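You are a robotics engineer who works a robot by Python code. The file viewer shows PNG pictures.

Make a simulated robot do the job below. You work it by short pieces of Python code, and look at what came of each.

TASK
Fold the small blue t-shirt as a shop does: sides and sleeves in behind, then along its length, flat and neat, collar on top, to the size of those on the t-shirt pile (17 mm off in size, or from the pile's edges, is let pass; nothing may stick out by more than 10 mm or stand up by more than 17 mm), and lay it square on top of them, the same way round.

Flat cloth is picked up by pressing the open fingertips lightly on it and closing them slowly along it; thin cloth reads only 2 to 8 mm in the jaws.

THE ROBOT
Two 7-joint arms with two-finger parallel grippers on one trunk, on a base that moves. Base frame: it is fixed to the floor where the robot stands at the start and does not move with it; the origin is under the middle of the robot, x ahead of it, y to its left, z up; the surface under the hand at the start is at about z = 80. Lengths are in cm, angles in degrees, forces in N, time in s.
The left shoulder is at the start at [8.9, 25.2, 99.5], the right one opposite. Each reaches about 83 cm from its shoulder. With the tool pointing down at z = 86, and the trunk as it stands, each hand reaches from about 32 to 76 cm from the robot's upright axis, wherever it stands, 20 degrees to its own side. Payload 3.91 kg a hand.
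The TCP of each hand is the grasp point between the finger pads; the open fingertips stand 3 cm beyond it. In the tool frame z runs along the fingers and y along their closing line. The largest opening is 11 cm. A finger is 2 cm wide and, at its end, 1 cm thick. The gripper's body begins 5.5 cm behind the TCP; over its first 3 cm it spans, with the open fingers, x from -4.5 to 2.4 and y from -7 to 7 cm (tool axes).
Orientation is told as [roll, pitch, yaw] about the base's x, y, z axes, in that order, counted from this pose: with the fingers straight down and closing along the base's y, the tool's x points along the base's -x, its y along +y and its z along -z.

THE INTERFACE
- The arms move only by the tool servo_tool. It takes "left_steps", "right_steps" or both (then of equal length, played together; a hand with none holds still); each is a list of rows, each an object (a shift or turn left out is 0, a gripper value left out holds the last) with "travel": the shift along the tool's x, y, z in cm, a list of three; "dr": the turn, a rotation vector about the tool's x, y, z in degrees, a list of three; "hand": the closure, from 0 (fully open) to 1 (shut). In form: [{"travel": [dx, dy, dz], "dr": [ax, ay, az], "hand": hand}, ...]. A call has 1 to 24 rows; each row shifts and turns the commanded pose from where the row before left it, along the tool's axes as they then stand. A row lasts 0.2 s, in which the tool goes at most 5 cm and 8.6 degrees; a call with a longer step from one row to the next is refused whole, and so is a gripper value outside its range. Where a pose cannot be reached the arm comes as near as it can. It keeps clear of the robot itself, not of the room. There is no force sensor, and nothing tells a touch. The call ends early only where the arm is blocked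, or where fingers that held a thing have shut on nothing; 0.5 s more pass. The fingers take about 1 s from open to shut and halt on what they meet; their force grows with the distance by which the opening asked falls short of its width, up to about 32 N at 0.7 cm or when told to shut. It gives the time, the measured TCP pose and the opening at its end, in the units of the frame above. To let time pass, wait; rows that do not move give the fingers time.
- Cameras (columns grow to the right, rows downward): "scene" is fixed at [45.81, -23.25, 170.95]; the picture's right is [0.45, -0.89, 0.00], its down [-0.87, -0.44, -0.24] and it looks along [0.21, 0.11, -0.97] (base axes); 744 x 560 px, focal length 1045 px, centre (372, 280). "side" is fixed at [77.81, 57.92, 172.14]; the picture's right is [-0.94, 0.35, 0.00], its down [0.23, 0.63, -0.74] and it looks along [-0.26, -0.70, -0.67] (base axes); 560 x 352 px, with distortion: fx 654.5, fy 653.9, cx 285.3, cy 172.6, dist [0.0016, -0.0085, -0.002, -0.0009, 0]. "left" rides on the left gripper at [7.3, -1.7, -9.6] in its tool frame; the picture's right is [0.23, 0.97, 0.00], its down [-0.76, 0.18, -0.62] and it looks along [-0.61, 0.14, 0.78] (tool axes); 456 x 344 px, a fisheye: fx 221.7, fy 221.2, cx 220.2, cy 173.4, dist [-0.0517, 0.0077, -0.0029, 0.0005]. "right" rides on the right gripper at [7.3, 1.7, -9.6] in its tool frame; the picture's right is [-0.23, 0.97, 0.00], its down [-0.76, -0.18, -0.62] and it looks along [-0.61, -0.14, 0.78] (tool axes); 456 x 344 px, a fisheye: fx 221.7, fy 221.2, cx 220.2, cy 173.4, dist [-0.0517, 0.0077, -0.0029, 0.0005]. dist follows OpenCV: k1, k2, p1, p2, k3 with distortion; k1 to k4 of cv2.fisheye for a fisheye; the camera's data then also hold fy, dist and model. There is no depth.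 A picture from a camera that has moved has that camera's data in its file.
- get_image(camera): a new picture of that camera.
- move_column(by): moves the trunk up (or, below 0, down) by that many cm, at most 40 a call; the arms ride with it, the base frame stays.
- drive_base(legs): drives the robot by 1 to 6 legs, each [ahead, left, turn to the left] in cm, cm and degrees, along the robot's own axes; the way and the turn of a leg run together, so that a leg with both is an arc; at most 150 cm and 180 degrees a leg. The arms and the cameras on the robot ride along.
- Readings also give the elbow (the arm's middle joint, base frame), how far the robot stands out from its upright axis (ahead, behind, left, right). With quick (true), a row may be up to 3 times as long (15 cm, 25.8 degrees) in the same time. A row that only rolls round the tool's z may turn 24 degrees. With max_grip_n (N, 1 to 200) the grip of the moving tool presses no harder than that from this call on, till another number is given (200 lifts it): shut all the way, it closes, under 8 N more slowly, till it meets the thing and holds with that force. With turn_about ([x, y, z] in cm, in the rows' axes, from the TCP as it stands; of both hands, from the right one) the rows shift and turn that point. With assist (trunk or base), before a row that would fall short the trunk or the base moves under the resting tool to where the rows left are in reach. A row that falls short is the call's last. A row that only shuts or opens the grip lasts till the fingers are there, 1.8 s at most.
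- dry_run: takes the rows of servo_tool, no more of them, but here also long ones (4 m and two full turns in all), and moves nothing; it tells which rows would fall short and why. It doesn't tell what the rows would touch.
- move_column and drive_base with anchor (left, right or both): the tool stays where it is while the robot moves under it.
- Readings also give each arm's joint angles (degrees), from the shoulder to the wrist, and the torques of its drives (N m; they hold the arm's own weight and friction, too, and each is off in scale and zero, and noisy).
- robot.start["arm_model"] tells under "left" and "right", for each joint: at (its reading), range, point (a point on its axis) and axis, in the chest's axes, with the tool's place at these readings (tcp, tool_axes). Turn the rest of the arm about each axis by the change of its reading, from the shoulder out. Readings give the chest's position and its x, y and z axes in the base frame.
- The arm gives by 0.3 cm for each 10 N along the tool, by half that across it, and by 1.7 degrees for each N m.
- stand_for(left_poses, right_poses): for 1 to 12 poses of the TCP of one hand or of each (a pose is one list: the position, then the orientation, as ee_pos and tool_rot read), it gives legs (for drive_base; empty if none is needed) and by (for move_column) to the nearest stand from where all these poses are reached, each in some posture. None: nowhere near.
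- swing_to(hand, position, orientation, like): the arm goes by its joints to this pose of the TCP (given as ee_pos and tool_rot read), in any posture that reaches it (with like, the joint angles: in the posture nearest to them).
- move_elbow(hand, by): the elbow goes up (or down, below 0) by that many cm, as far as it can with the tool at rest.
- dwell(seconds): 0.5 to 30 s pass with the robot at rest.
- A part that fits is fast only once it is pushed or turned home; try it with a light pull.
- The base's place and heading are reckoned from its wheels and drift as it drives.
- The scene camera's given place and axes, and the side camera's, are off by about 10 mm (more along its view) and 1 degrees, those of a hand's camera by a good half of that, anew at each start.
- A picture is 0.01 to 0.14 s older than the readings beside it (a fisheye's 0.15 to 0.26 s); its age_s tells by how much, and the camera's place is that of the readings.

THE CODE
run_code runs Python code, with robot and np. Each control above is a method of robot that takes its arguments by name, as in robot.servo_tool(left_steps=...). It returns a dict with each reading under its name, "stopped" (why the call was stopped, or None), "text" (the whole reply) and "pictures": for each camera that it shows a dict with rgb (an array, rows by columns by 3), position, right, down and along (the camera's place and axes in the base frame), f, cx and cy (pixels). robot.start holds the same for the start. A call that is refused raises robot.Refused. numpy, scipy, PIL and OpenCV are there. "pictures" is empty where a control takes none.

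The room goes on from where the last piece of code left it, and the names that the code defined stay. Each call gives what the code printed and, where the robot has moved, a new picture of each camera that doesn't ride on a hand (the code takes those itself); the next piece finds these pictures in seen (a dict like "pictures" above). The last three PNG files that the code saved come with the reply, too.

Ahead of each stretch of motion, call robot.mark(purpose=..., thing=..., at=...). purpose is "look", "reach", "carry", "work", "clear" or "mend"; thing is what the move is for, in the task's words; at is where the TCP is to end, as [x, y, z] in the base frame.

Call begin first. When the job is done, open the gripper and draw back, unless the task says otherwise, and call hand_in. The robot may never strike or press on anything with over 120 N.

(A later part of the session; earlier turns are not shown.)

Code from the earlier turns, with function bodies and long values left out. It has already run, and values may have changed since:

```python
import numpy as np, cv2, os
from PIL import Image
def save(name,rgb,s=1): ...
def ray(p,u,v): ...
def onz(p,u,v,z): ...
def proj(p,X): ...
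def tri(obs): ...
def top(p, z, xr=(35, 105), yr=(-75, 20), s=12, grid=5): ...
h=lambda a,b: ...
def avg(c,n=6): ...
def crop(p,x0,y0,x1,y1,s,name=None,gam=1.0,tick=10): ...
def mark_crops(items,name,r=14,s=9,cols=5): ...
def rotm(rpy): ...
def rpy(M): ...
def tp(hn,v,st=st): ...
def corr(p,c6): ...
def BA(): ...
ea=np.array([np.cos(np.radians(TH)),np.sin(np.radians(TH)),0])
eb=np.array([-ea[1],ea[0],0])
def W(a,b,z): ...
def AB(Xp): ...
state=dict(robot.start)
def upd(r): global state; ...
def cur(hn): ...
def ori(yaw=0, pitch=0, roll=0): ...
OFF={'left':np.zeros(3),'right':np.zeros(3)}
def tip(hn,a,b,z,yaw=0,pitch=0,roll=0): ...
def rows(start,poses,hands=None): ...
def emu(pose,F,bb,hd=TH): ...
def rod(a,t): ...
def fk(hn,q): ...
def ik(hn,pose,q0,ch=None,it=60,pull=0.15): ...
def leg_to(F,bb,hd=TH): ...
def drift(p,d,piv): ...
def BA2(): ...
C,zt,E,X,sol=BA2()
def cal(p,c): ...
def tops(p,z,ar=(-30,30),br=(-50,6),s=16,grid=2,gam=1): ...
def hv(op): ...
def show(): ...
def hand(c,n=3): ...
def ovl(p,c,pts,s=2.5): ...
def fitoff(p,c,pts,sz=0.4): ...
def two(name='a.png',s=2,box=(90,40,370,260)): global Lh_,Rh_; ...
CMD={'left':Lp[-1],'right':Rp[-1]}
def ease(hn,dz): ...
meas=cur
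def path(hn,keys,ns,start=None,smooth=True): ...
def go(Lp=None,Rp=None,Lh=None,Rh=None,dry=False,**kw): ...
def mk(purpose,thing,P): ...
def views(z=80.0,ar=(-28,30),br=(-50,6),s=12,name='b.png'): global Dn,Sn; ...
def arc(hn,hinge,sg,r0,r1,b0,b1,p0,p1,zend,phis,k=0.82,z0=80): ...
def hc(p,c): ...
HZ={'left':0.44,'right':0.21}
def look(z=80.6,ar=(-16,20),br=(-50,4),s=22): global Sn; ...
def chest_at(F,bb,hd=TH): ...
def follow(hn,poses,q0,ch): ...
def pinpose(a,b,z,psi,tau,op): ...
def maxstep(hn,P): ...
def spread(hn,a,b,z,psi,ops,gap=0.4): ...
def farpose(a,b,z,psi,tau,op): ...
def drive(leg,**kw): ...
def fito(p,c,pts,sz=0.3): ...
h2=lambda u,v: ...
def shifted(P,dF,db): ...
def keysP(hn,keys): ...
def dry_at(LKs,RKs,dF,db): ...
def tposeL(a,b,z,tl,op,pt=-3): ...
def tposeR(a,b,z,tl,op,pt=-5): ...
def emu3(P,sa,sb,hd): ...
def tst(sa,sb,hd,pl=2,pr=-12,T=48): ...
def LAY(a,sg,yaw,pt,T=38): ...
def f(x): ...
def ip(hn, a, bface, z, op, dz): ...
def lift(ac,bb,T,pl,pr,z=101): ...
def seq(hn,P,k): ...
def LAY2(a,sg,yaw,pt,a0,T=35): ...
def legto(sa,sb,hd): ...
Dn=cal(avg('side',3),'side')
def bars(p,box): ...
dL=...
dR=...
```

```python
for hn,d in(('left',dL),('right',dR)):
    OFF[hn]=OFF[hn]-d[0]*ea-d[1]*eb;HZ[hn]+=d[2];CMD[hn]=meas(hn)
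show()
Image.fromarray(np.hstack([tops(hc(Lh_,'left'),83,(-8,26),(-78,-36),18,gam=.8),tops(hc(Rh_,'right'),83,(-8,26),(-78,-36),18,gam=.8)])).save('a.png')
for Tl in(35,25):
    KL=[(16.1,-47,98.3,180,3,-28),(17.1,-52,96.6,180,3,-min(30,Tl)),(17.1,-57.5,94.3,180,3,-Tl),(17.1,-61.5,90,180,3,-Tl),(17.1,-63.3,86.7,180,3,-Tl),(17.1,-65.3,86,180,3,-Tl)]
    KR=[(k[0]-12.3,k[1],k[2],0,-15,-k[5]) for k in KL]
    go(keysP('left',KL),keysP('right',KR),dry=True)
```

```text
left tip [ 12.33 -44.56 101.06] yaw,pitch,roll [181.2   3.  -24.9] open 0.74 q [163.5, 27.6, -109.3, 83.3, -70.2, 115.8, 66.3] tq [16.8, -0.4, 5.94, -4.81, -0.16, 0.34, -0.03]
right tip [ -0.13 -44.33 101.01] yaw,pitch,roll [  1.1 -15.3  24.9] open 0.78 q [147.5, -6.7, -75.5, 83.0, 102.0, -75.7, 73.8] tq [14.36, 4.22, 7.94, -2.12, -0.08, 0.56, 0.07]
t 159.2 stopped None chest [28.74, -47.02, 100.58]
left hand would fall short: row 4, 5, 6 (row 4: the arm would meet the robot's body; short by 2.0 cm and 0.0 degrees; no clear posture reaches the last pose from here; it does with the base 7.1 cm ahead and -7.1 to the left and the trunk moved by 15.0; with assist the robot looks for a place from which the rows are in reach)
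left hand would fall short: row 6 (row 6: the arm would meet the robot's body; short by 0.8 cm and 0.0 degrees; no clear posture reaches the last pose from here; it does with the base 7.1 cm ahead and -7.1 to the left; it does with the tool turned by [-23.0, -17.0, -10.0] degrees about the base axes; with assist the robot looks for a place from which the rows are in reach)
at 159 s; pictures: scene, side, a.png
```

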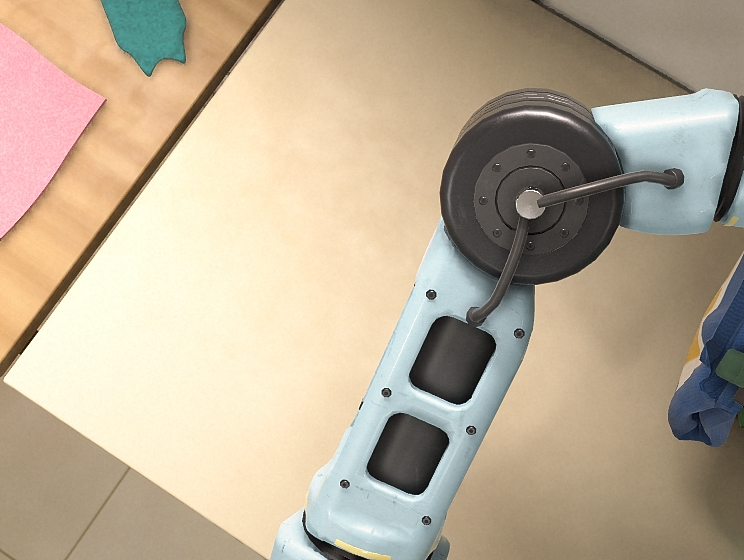

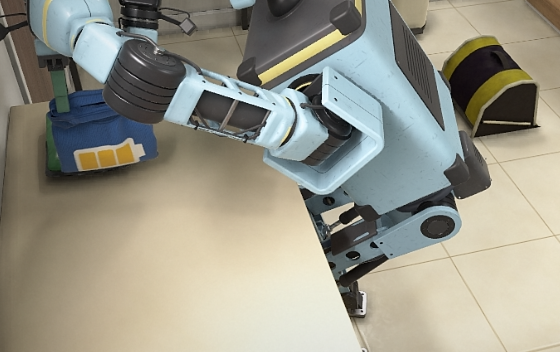

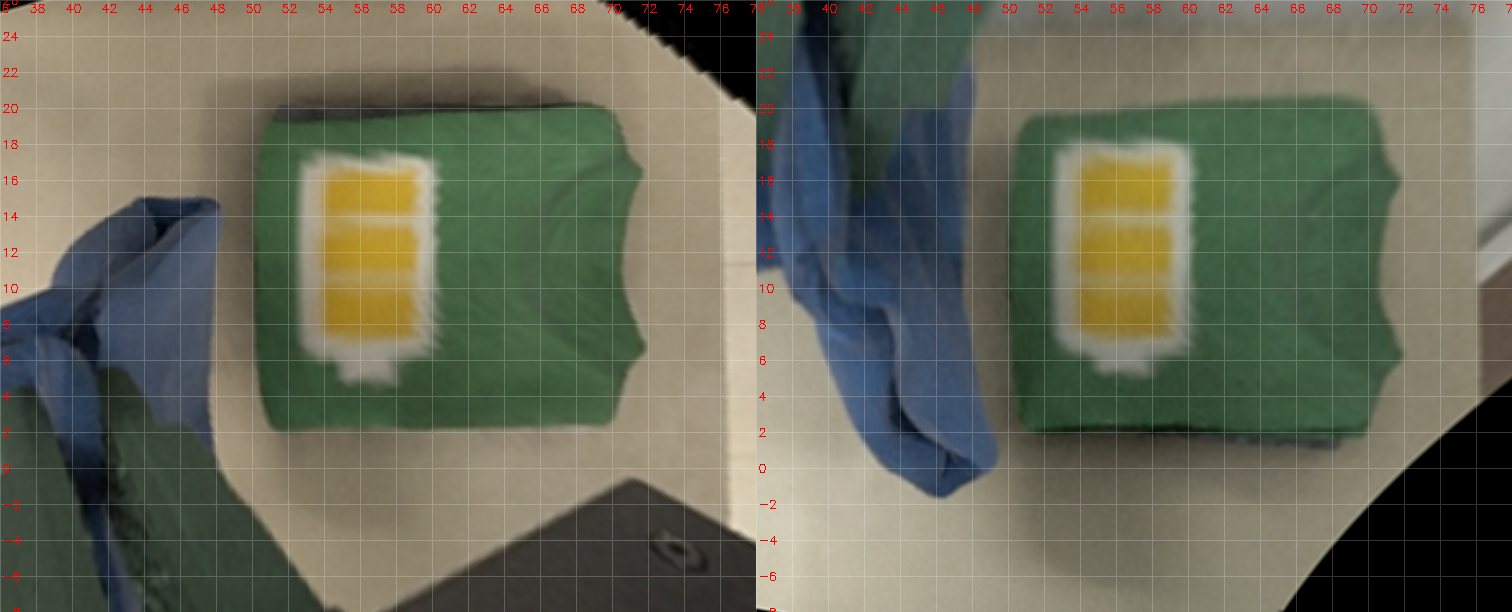

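```python
import io,contextlib
def dry(Lp=None,Rp=None):
    with contextlib.redirect_stdout(io.StringIO()):
        t=go(Lp,Rp,dry=True)
    return t
for Tl in(25,20,15,10):
  for pt in(3,-5,10):
    for bend in(-65.5,-67):
        KL=[(16.1,-47,98.3,180,3,-25),(17.1,-52,96.6,180,3,-25),(17.1,-57.5,94.3,180,pt,-25),(17.1,-61.5,90,180,pt,-Tl),(17.1,-63.3,86.7,180,pt,-Tl),(17.1,bend,86,180,pt,-Tl)]
        KR=[(k[0]-12.45,k[1],k[2],0,-15,-k[5]) for k in KL]
        print(Tl,pt,bend,dry(keysP('left',KL),keysP('right',KR))[:130])
```

```text
25 3 -65.5 left hand would fall short: row 6 (row 6: the arm would meet the robot's body; short by 1.0 cm and 0.0 degrees; no clear posture r
25 3 -67 left hand would fall short: row 6 (row 6: the arm would meet the robot's body; short by 2.6 cm and 0.0 degrees; no clear posture r
25 -5 -65.5 left hand would fall short: row 5, 6 (row 5: the arm would meet the robot's body; short by 3.3 cm and 0.0 degrees; no clear postur
25 -5 -67 left hand would fall short: row 5, 6 (row 5: the arm would meet the robot's body; short by 3.3 cm and 0.0 degrees; no clear postur
25 10 -65.5 every row is in reach
25 10 -67 left hand would fall short: row 6 (row 6: the arm would meet the robot's body; short by 1.0 cm and 0.0 degrees; no clear posture r
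20 3 -65.5 every row is in reach
20 3 -67 left hand would fall short: row 6 (row 6: the arm would meet the robot's body; short by 0.7 cm and 0.0 degrees; no clear posture r
20 -5 -65.5 left hand would fall short: row 6 (row 6: the arm would meet the robot's body; short by 1.6 cm and 0.0 degrees; no clear posture r
20 -5 -67 left hand would fall short: row 6 (row 6: the arm would meet the robot's body; short by 3.1 cm and 0.0 degrees; no clear posture r
20 10 -65.5 every row is in reach
20 10 -67 every row is in reach
15 3 -65.5 every row is in reach
15 3 -67 every row is in reach
15 -5 -65.5 every row is in reach
15 -5 -67 left hand would fall short: row 6 (row 6: the arm would meet the robot's body; short by 1.2 cm and 0.0 degrees; no clear posture r
15 10 -65.5 every row is in reach
15 10 -67 every row is in reach
10 3 -65.5 every row is in reach
10 3 -67 every row is in reach
10 -5 -65.5 every row is in reach
10 -5 -67 every row is in reach
10 10 -65.5 every row is in reach
10 10 -67 every row is in reach
at 159 s; pictures: scene, side
```

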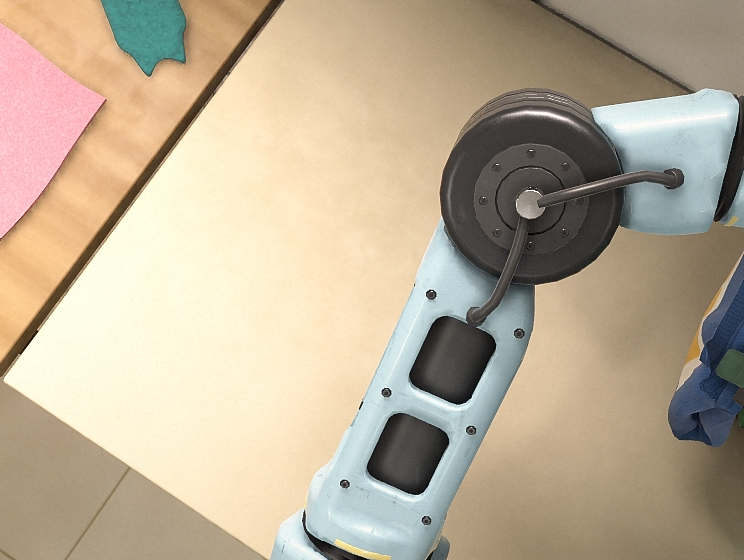

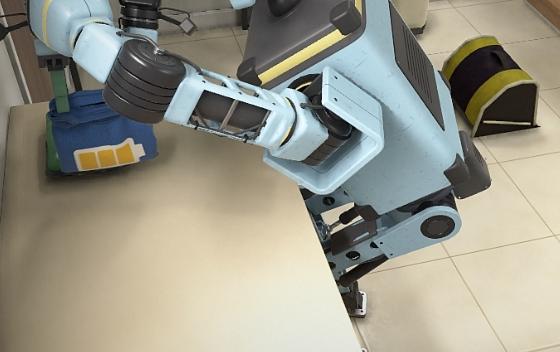

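```python
aL,dA=16.95,12.45
KL=[(aL-0.3,-45.4,99.8,180,3,-25),(aL,-47.6,98.3,180,3,-25),(aL,-52,97.1,180,4,-25),(aL,-57.5,94.8,180,5,-25),(aL,-61.4,90.6,180,6,-24),(aL,-63.2,87.0,180,7,-22)]
KR=[(k[0]-dA,k[1],k[2],0,-15,-k[5]) for k in KL]
ns=[4,2,3,4,4,4]
PL=path('left',KL,ns);PR=path('right',KR,ns)
print(maxstep('left',PL),maxstep('right',PR))
t=dry(PL,PR);print(t)
if t.startswith('every'):
    mk('carry','blue t-shirt onto the pile',PL)
    go(PL,PR)
    two('a.png',s=2,box=(0,0,456,344))
    Dn=cal(avg('side',3),'side');crop(Dn,0,40,220,220,5,'b.png',0.85,20)
    Image.fromarray(np.hstack([tops(hc(Lh_,'left'),84,(-4,26),(-78,-42),22,gam=.8),tops(hc(Rh_,'right'),84,(-4,26),(-78,-42),22,gam=.8)])).save('c.png')
```

```text
(np.float64(1.58), np.float64(0.65)) (np.float64(1.59), np.float64(0.6))
every row is in reach
left tip [ 16.96 -63.3   86.99] yaw,pitch,roll [180.1   7.  -22.2] open 0.74 q [143.9, -2.3, -111.9, 51.1, -77.4, 102.1, 65.7] tq [21.36, 3.22, 4.21, -4.09, -0.19, 0.27, 0.09]
right tip [  4.48 -63.19  86.95] yaw,pitch,roll [ -0.  -15.2  22. ] open 0.78 q [131.0, 20.5, -83.9, 100.9, 92.7, -70.5, 61.8] tq [17.22, -0.24, 8.4, -0.51, 0.01, 0.33, 0.11]
t 164.0 stopped None chest [28.71, -47.0, 100.68]
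at 169 s; pictures: scene, side, a.png, b.png, c.png
```

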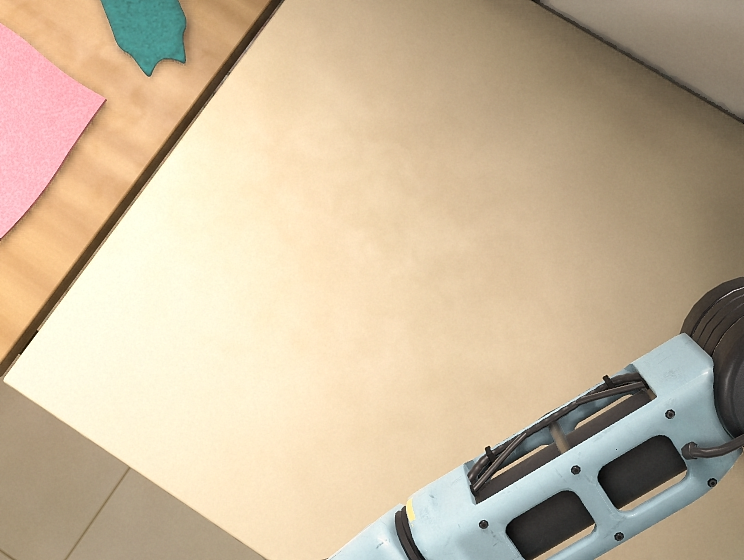

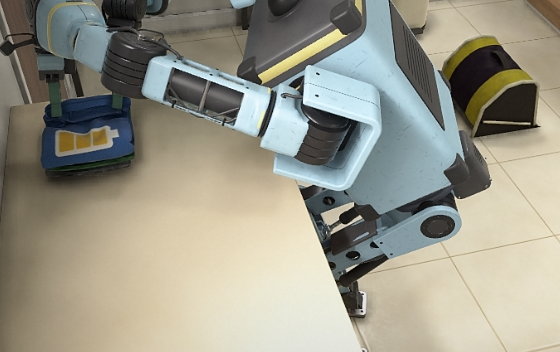

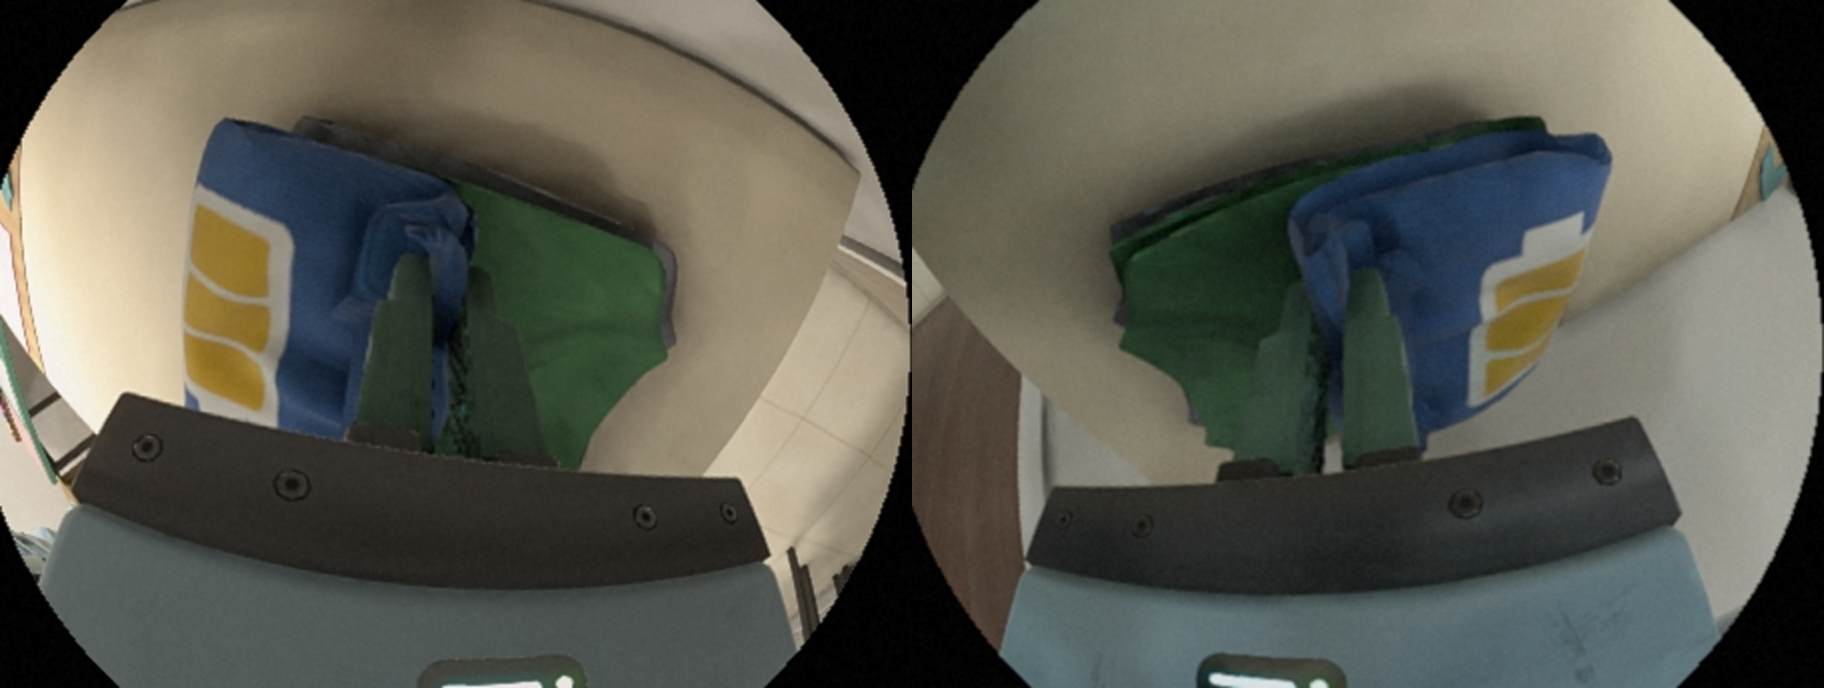

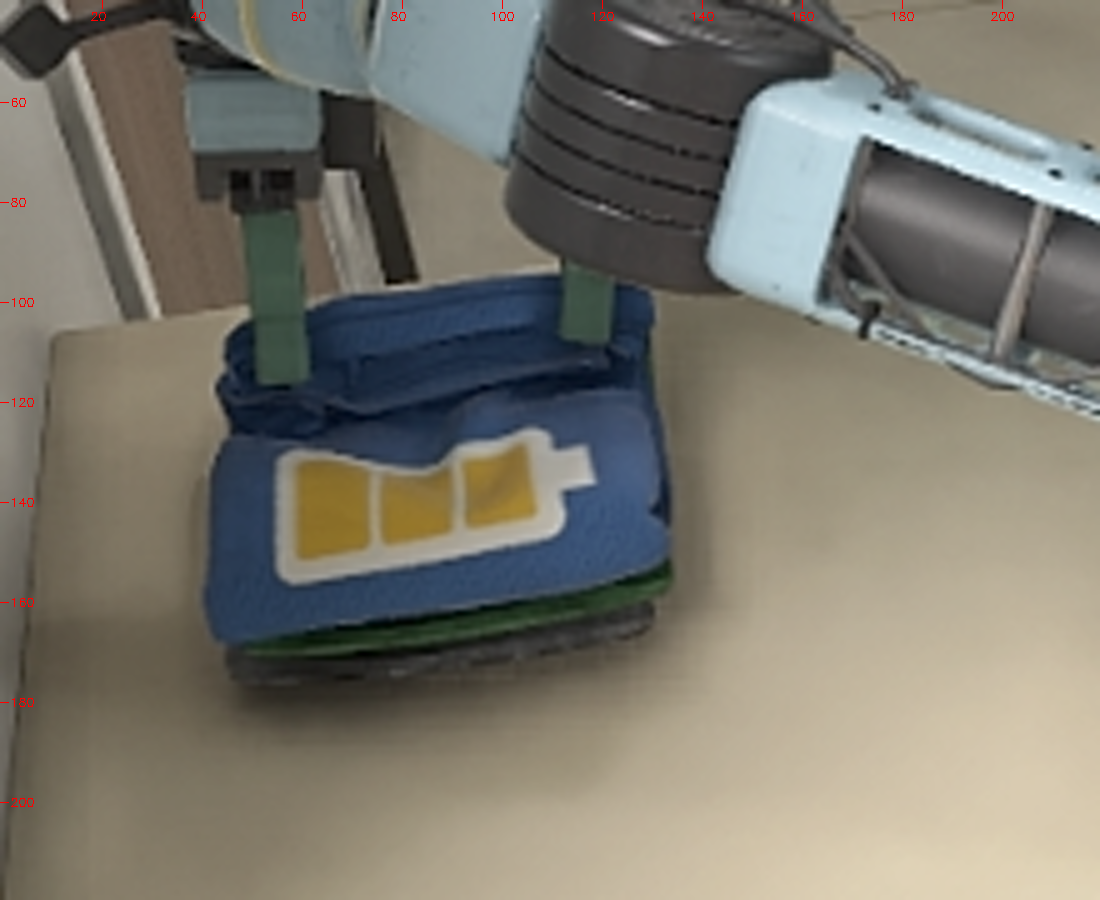

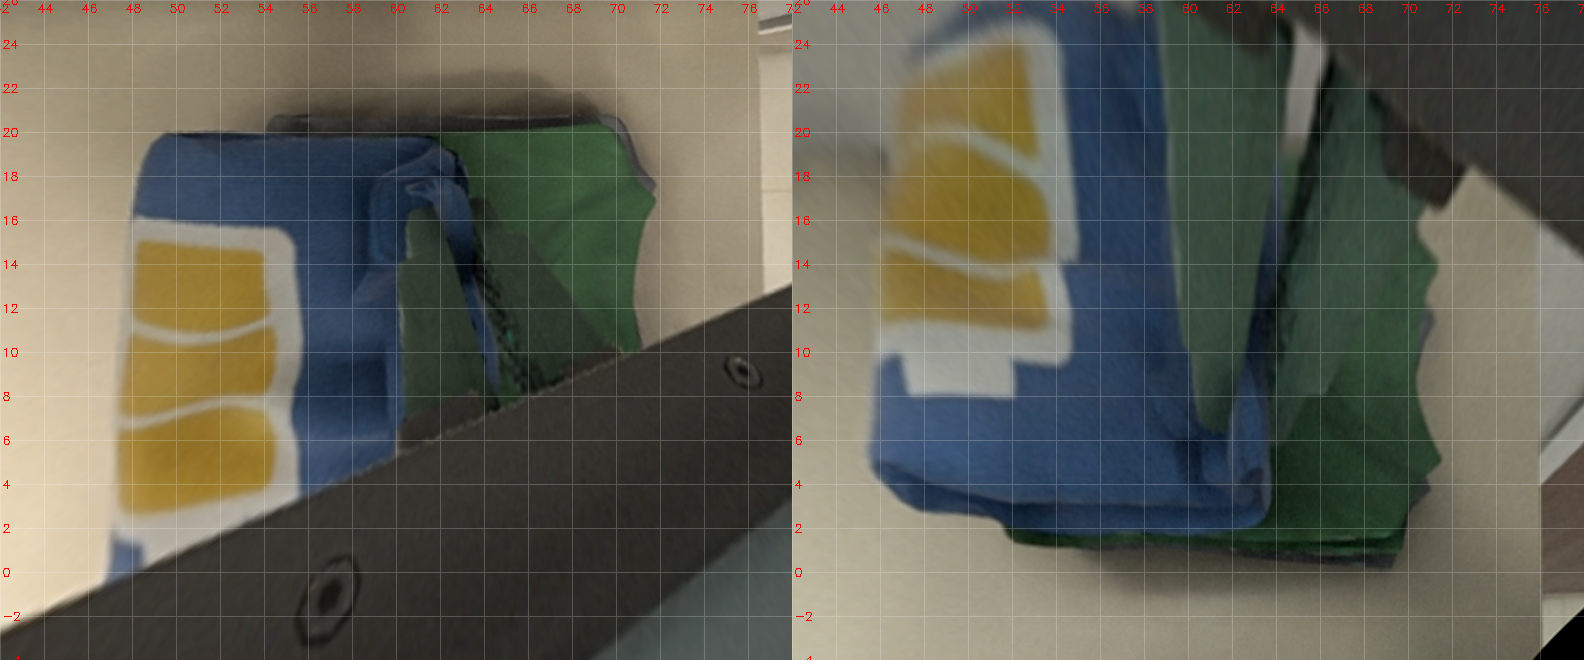

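```python
L_,R_=hc(Lh_,'left'),hc(Rh_,'right')
sd=lambda u,v:(u/5-0.5,40+v/5-0.5)
for n,l,r,s_ in[('far bar collar/far',(272,240),None,(297,462)),('far bar collar/near',(268,297),None,(368,473)),('far bar fold/far',(200,205),None,(297,560)),('far bar fold/near',(190,265),None,(370,548)),
   ('near bar collar/near',(262,410),(1495,283),(525,445)),('near bar fold/near',(187,385),(1582,252),(535,515)),('near bar collar/far',(265,357),(1496,311),(467,457)),('near bar fold/far',(187,335),(1573,287),(468,527))]:
    ob=[(L_,*h2(*l))]+([(R_,*h2(*r))] if r else [])
    P,e=tri(ob+[(Dn,*sd(*s_))]);print(n,AB(P),e, (AB(tri(ob)[0]),tri(ob)[1]) if r else '')
for n,l,r in[('green far collar tip',(668,355),(1206,445)),('green near collar tip',None,(1121,346))]:
    if l: print(n,AB(onz(L_,*h2(*l),82.6)))
    print(n,AB(onz(R_,*h2(*r),82.6)))
print(AB(L_['position']),AB(R_['position']))
Image.fromarray(np.hstack([crop(Lh_,80,40,260,220,5,None,0.7,20),crop(Rh_,180,40,360,220,5,None,0.7,20)])).save('a.png')
im=crop(Dn,25,80,155,190,9,None,0.7,10)
for z,c in((83,(0,255,0)),(81.3,(255,255,255)),(84.5,(255,255,0))):
    pts=np.array([proj(Dn,W(a,b,z)) for a,b in[(2.2,-70),(2.2,-50.2),(20,-50.2),(20,-70)]]);pts=((pts-[25,80]+.5)*9).astype(np.int32)
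    cv2.polylines(im,[pts],False,c,1)
Image.fromarray(im).save('b.png')
```

```text
far bar collar/far [ 16.31 -56.66  87.37] [0.07, 0.07] 
far bar collar/near [ 13.58 -56.26  86.66] [0.05, 0.05] 
far bar fold/far [ 16.36 -51.44  86.59] [0.08, 0.08] 
far bar fold/near [ 13.46 -51.26  86.82] [0.15, 0.15] 
near bar collar/near [  7.31 -56.38  86.77] [0.07, 0.07, 0.03] (array([  7.28, -56.37,  86.75]), [0.07, 0.07])
near bar fold/near [  6.89 -51.43  87.37] [0.38, 0.06, 0.37] (array([  6.69, -51.69,  87.6 ]), [0.02, 0.02])
near bar collar/far [  9.8  -55.99  86.5 ] [0.41, 0.31, 0.35] (array([  9.93, -55.75,  86.22]), [0.26, 0.26])
near bar fold/far [  9.61 -51.19  87.18] [0.2, 0.16, 0.15] (array([  9.49, -51.26,  87.22]), [0.15, 0.15])
green far collar tip [ 16.55 -72.29  82.6 ]
green far collar tip [ 16.2  -71.99  82.6 ]
green near collar tip [  6.3  -72.01  82.6 ]
[ 22.56 -66.08  99.68] [ -5.98 -65.73  96.78]
at 169 s; pictures: a.png, b.png
```

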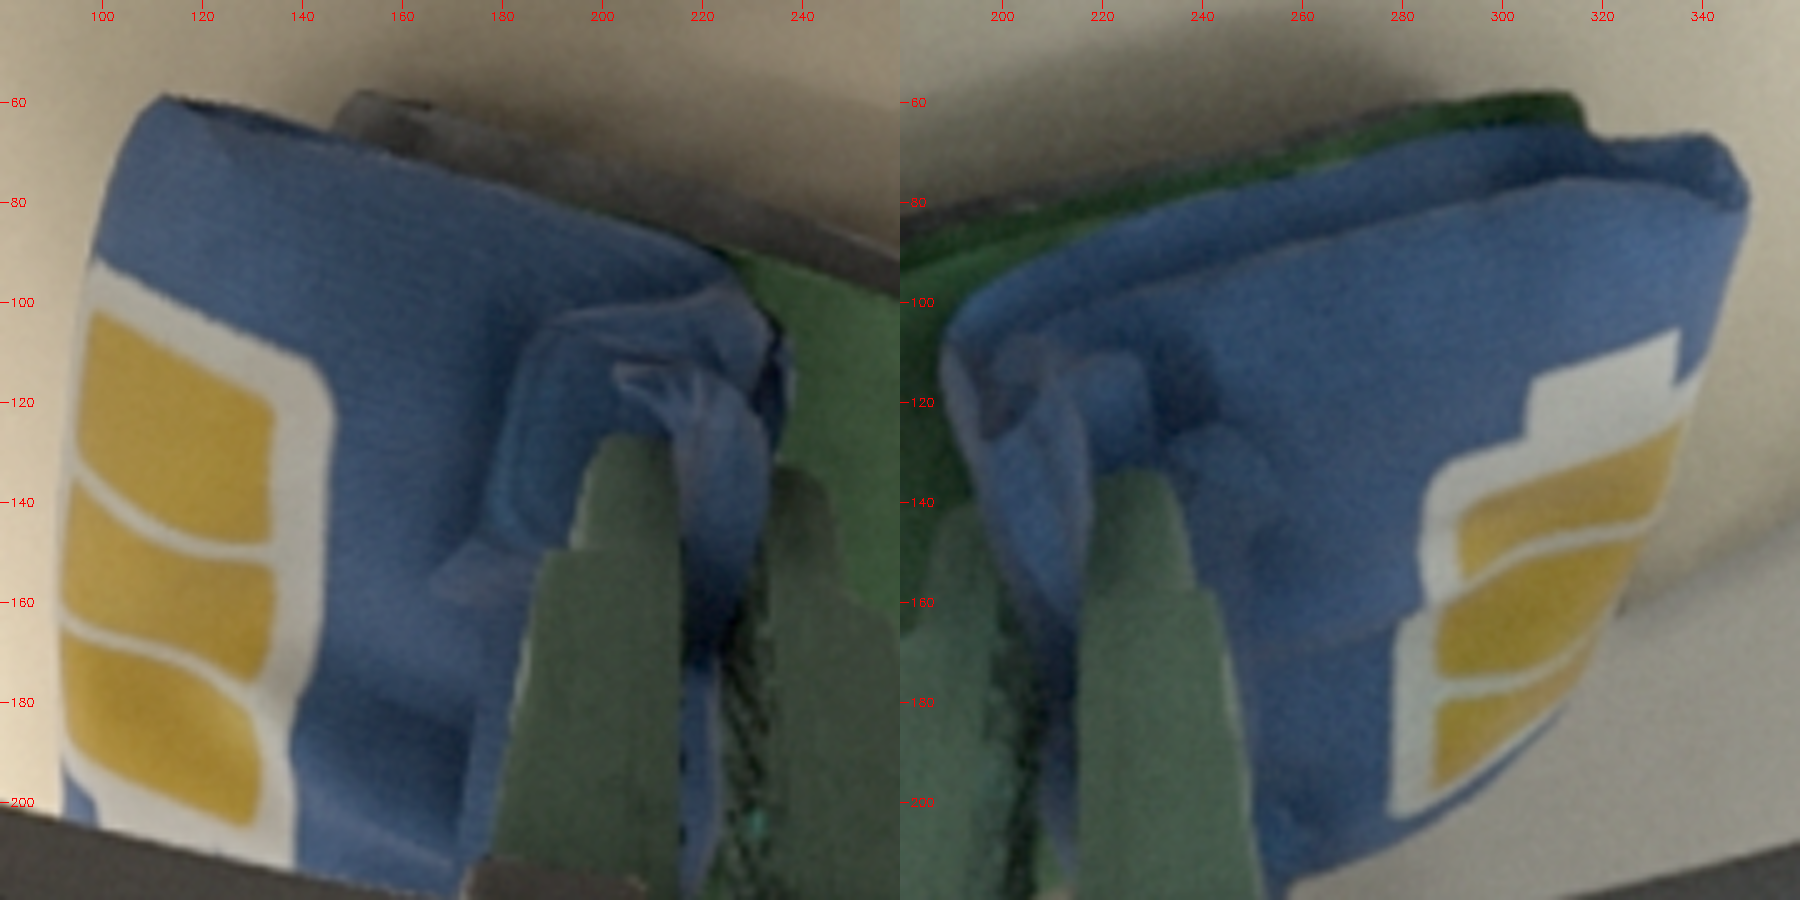

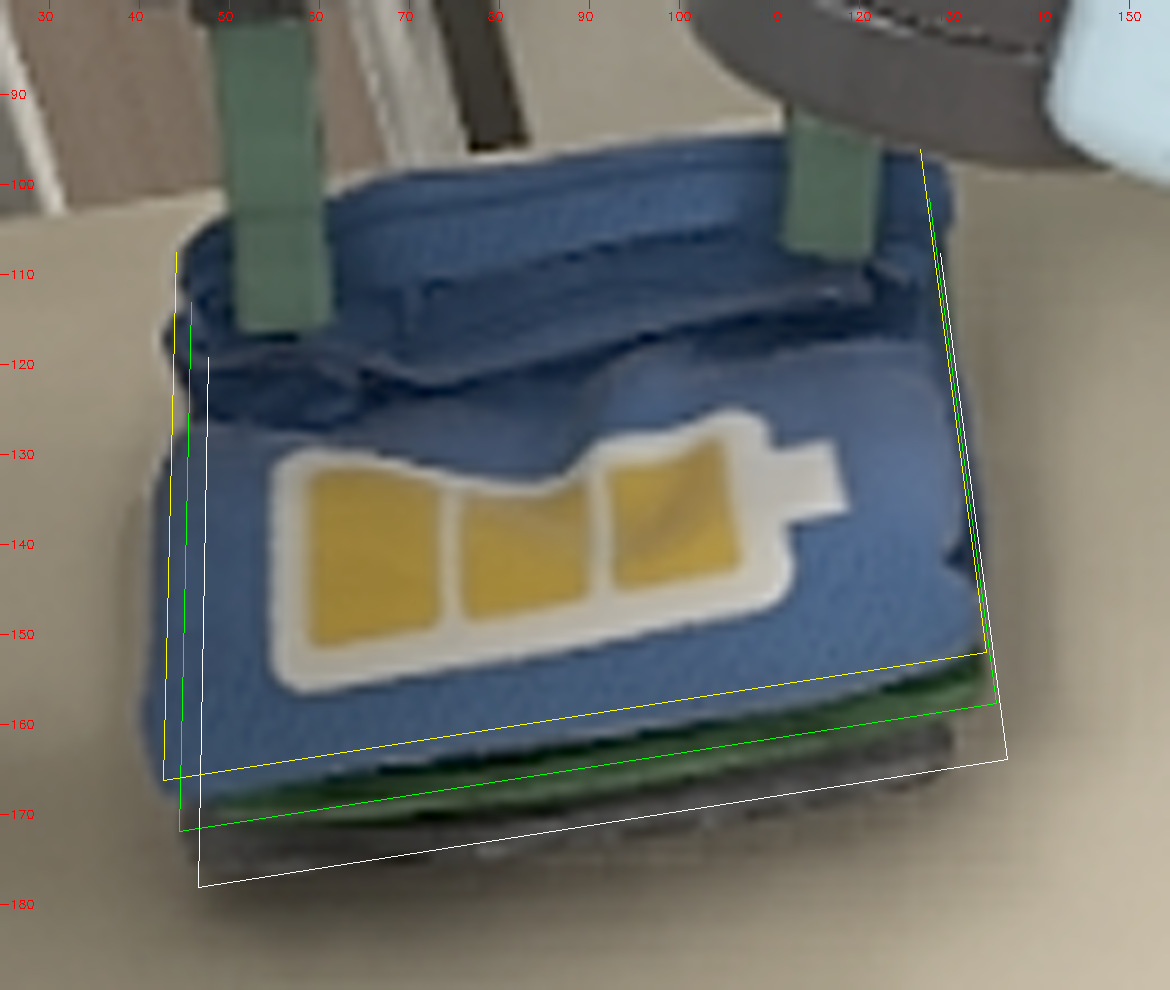

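```python
KL=[(aL,-65.0,86.4,180,8,-21)]
KR=[(k[0]-dA,k[1],k[2],0,-15,-k[5]) for k in KL]
PL=path('left',KL,[5]);PR=path('right',KR,[5])
t=dry(PL,PR);print(t)
def pics(z=85.5,ar=(-4,26),br=(-78,-44),lines=True):
    global Dn,L_,R_
    two('a.png',s=2,box=(0,0,456,300));L_,R_=hc(Lh_,'left'),hc(Rh_,'right')
    Dn=cal(avg('side',4),'side');im=crop(Dn,25,80,155,190,9,None,0.7,10)
    Image.fromarray(im).save('b.png')
    Image.fromarray(np.hstack([tops(L_,z,ar,br,24,gam=.7),tops(R_,z,ar,br,24,gam=.7)])).save('c.png')
    print('cams',AB(L_['position']),AB(R_['position']))
if t.startswith('every'):
    mk('carry','blue t-shirt onto the pile',PL)
    go(PL,PR);pics()
```

```text
every row is in reach
left tip [ 16.99 -65.01  86.39] yaw,pitch,roll [180.    8.  -20.9] open 0.74 q [142.9, -4.7, -111.6, 48.4, -78.0, 100.7, 65.8] tq [21.26, 3.21, 4.44, -4.01, -0.17, 0.2, 0.0]
right tip [  4.49 -65.01  86.41] yaw,pitch,roll [  0.2 -15.2  21.4] open 0.81 q [130.4, 22.9, -83.9, 101.7, 92.6, -70.9, 60.1] tq [16.69, 0.71, 8.58, -0.13, 0.11, 0.18, 0.0]
t 171.4 stopped None chest [28.72, -46.99, 100.68]
cams [ 22.3  -67.6   99.23] [ -5.99 -67.45  96.24]
at 172 s; pictures: scene, side, a.png, b.png, c.png
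```

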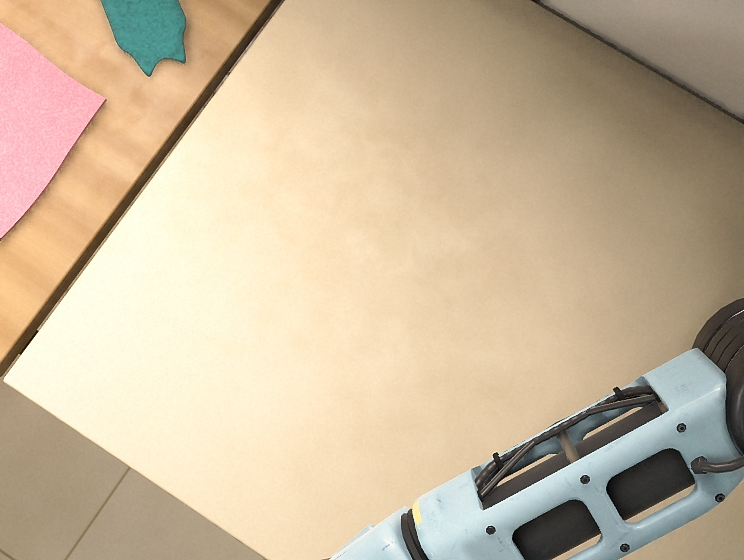

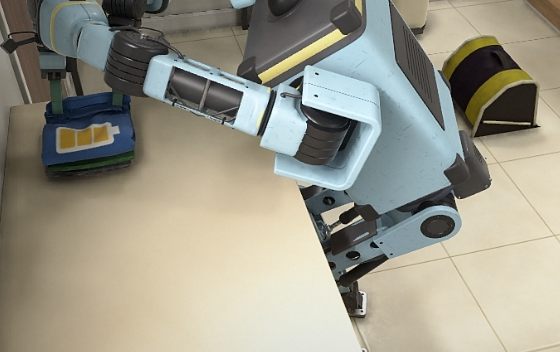

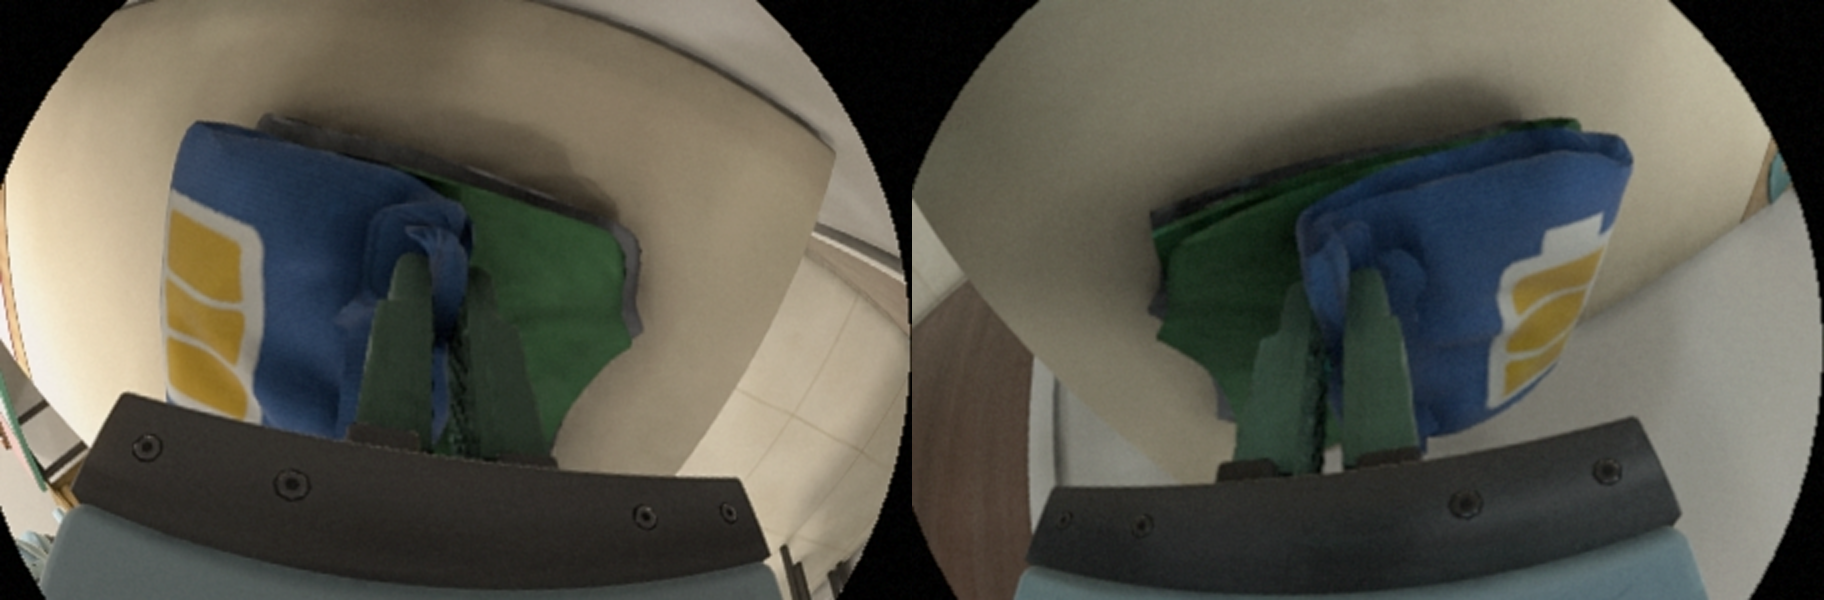

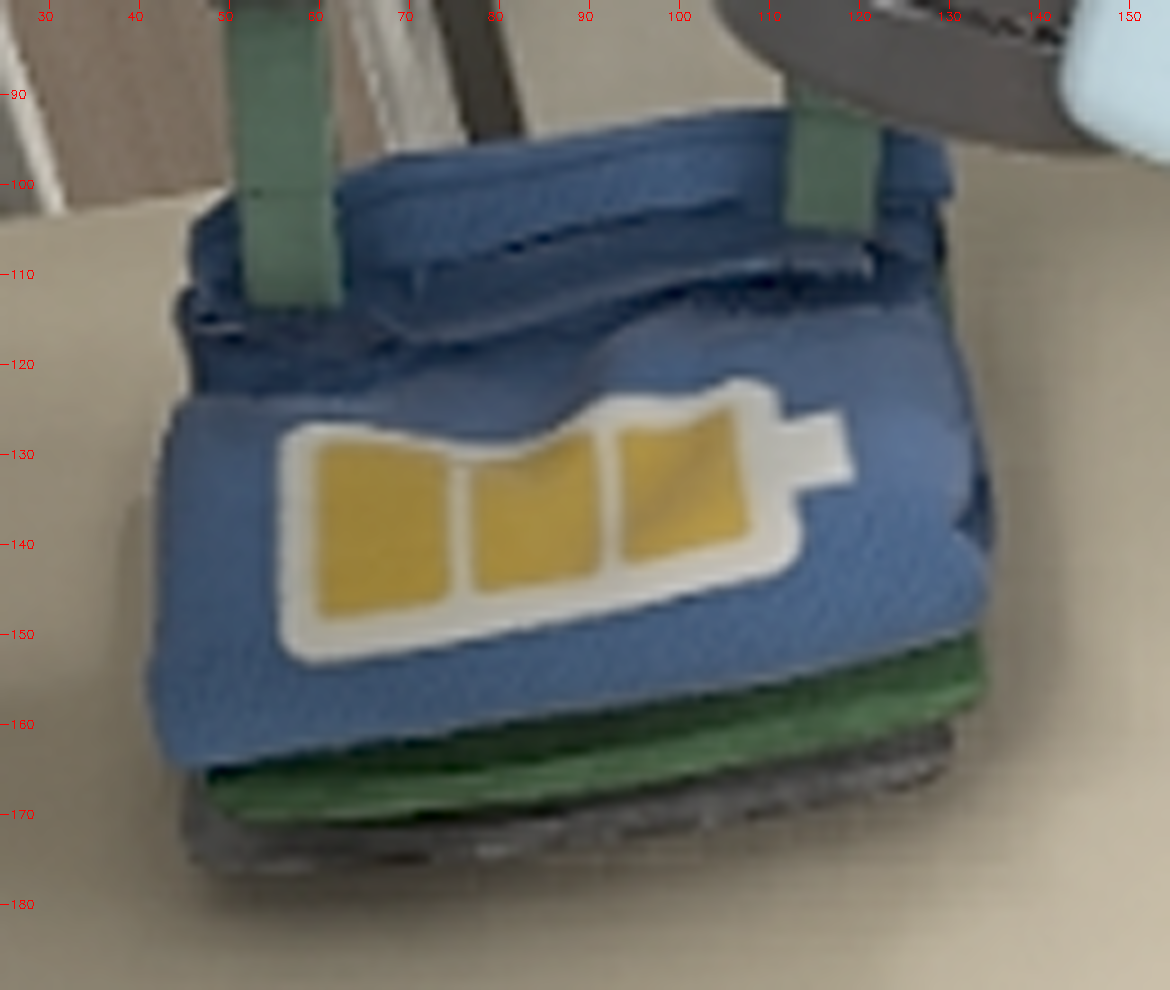

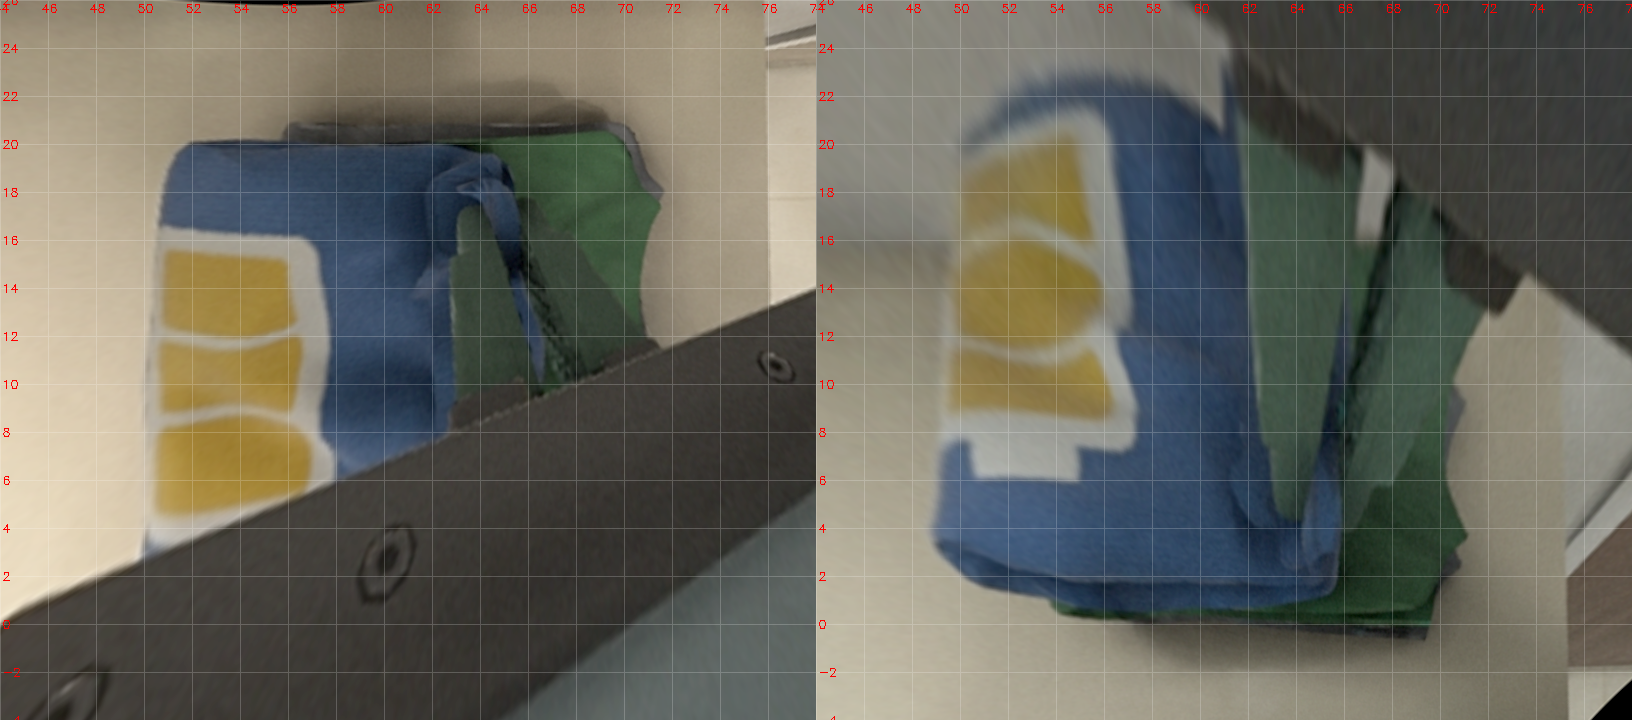

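```python
KL=[(aL,-65.0,86.8,180,8,-19),(aL,-65.2,90.3,180,6,-10),(16.2,-62.5,92,180,4,-4)]
KR=[(4.5,-65.0,86.8,0,-15,19),(4.5,-65.2,90.3,0,-15,10),(4.9,-62.5,92,0,-15,4)]
ns=[4,4,3]
PL=path('left',KL,ns);PR=path('right',KR,ns)
H=[hv(x) for x in(1.5,2.5,3.2,3.6)]+[None]*7
t=dry(PL,PR);print(t,maxstep('left',PL))
if t.startswith('every'):
    mk('clear','blue t-shirt',PL)
    go(PL,PR,H,H);pics()
```

```text
every row is in reach (np.float64(1.5), np.float64(2.78))
left tip [ 16.23 -62.48  92.01] yaw,pitch,roll [180.    4.1  -4.1] open 3.59 q [148.6, 12.1, -102.4, 65.5, -72.3, 94.8, 67.9] tq [20.06, 0.6, 5.83, -3.7, 0.05, 0.0, 0.0]
right tip [  4.91 -62.48  91.95] yaw,pitch,roll [ -0.2 -15.1   4.3] open 3.59 q [143.3, 9.1, -86.5, 91.9, 95.0, -85.7, 67.2] tq [16.51, 1.44, 8.15, -2.14, -0.17, 0.16, 0.07]
t 175.0 stopped None chest [28.77, -47.01, 100.47]
cams [ 22.41 -61.51 104.67] [ -5.59 -61.18 101.98]
at 175 s; pictures: scene, side, a.png, b.png, c.png
```

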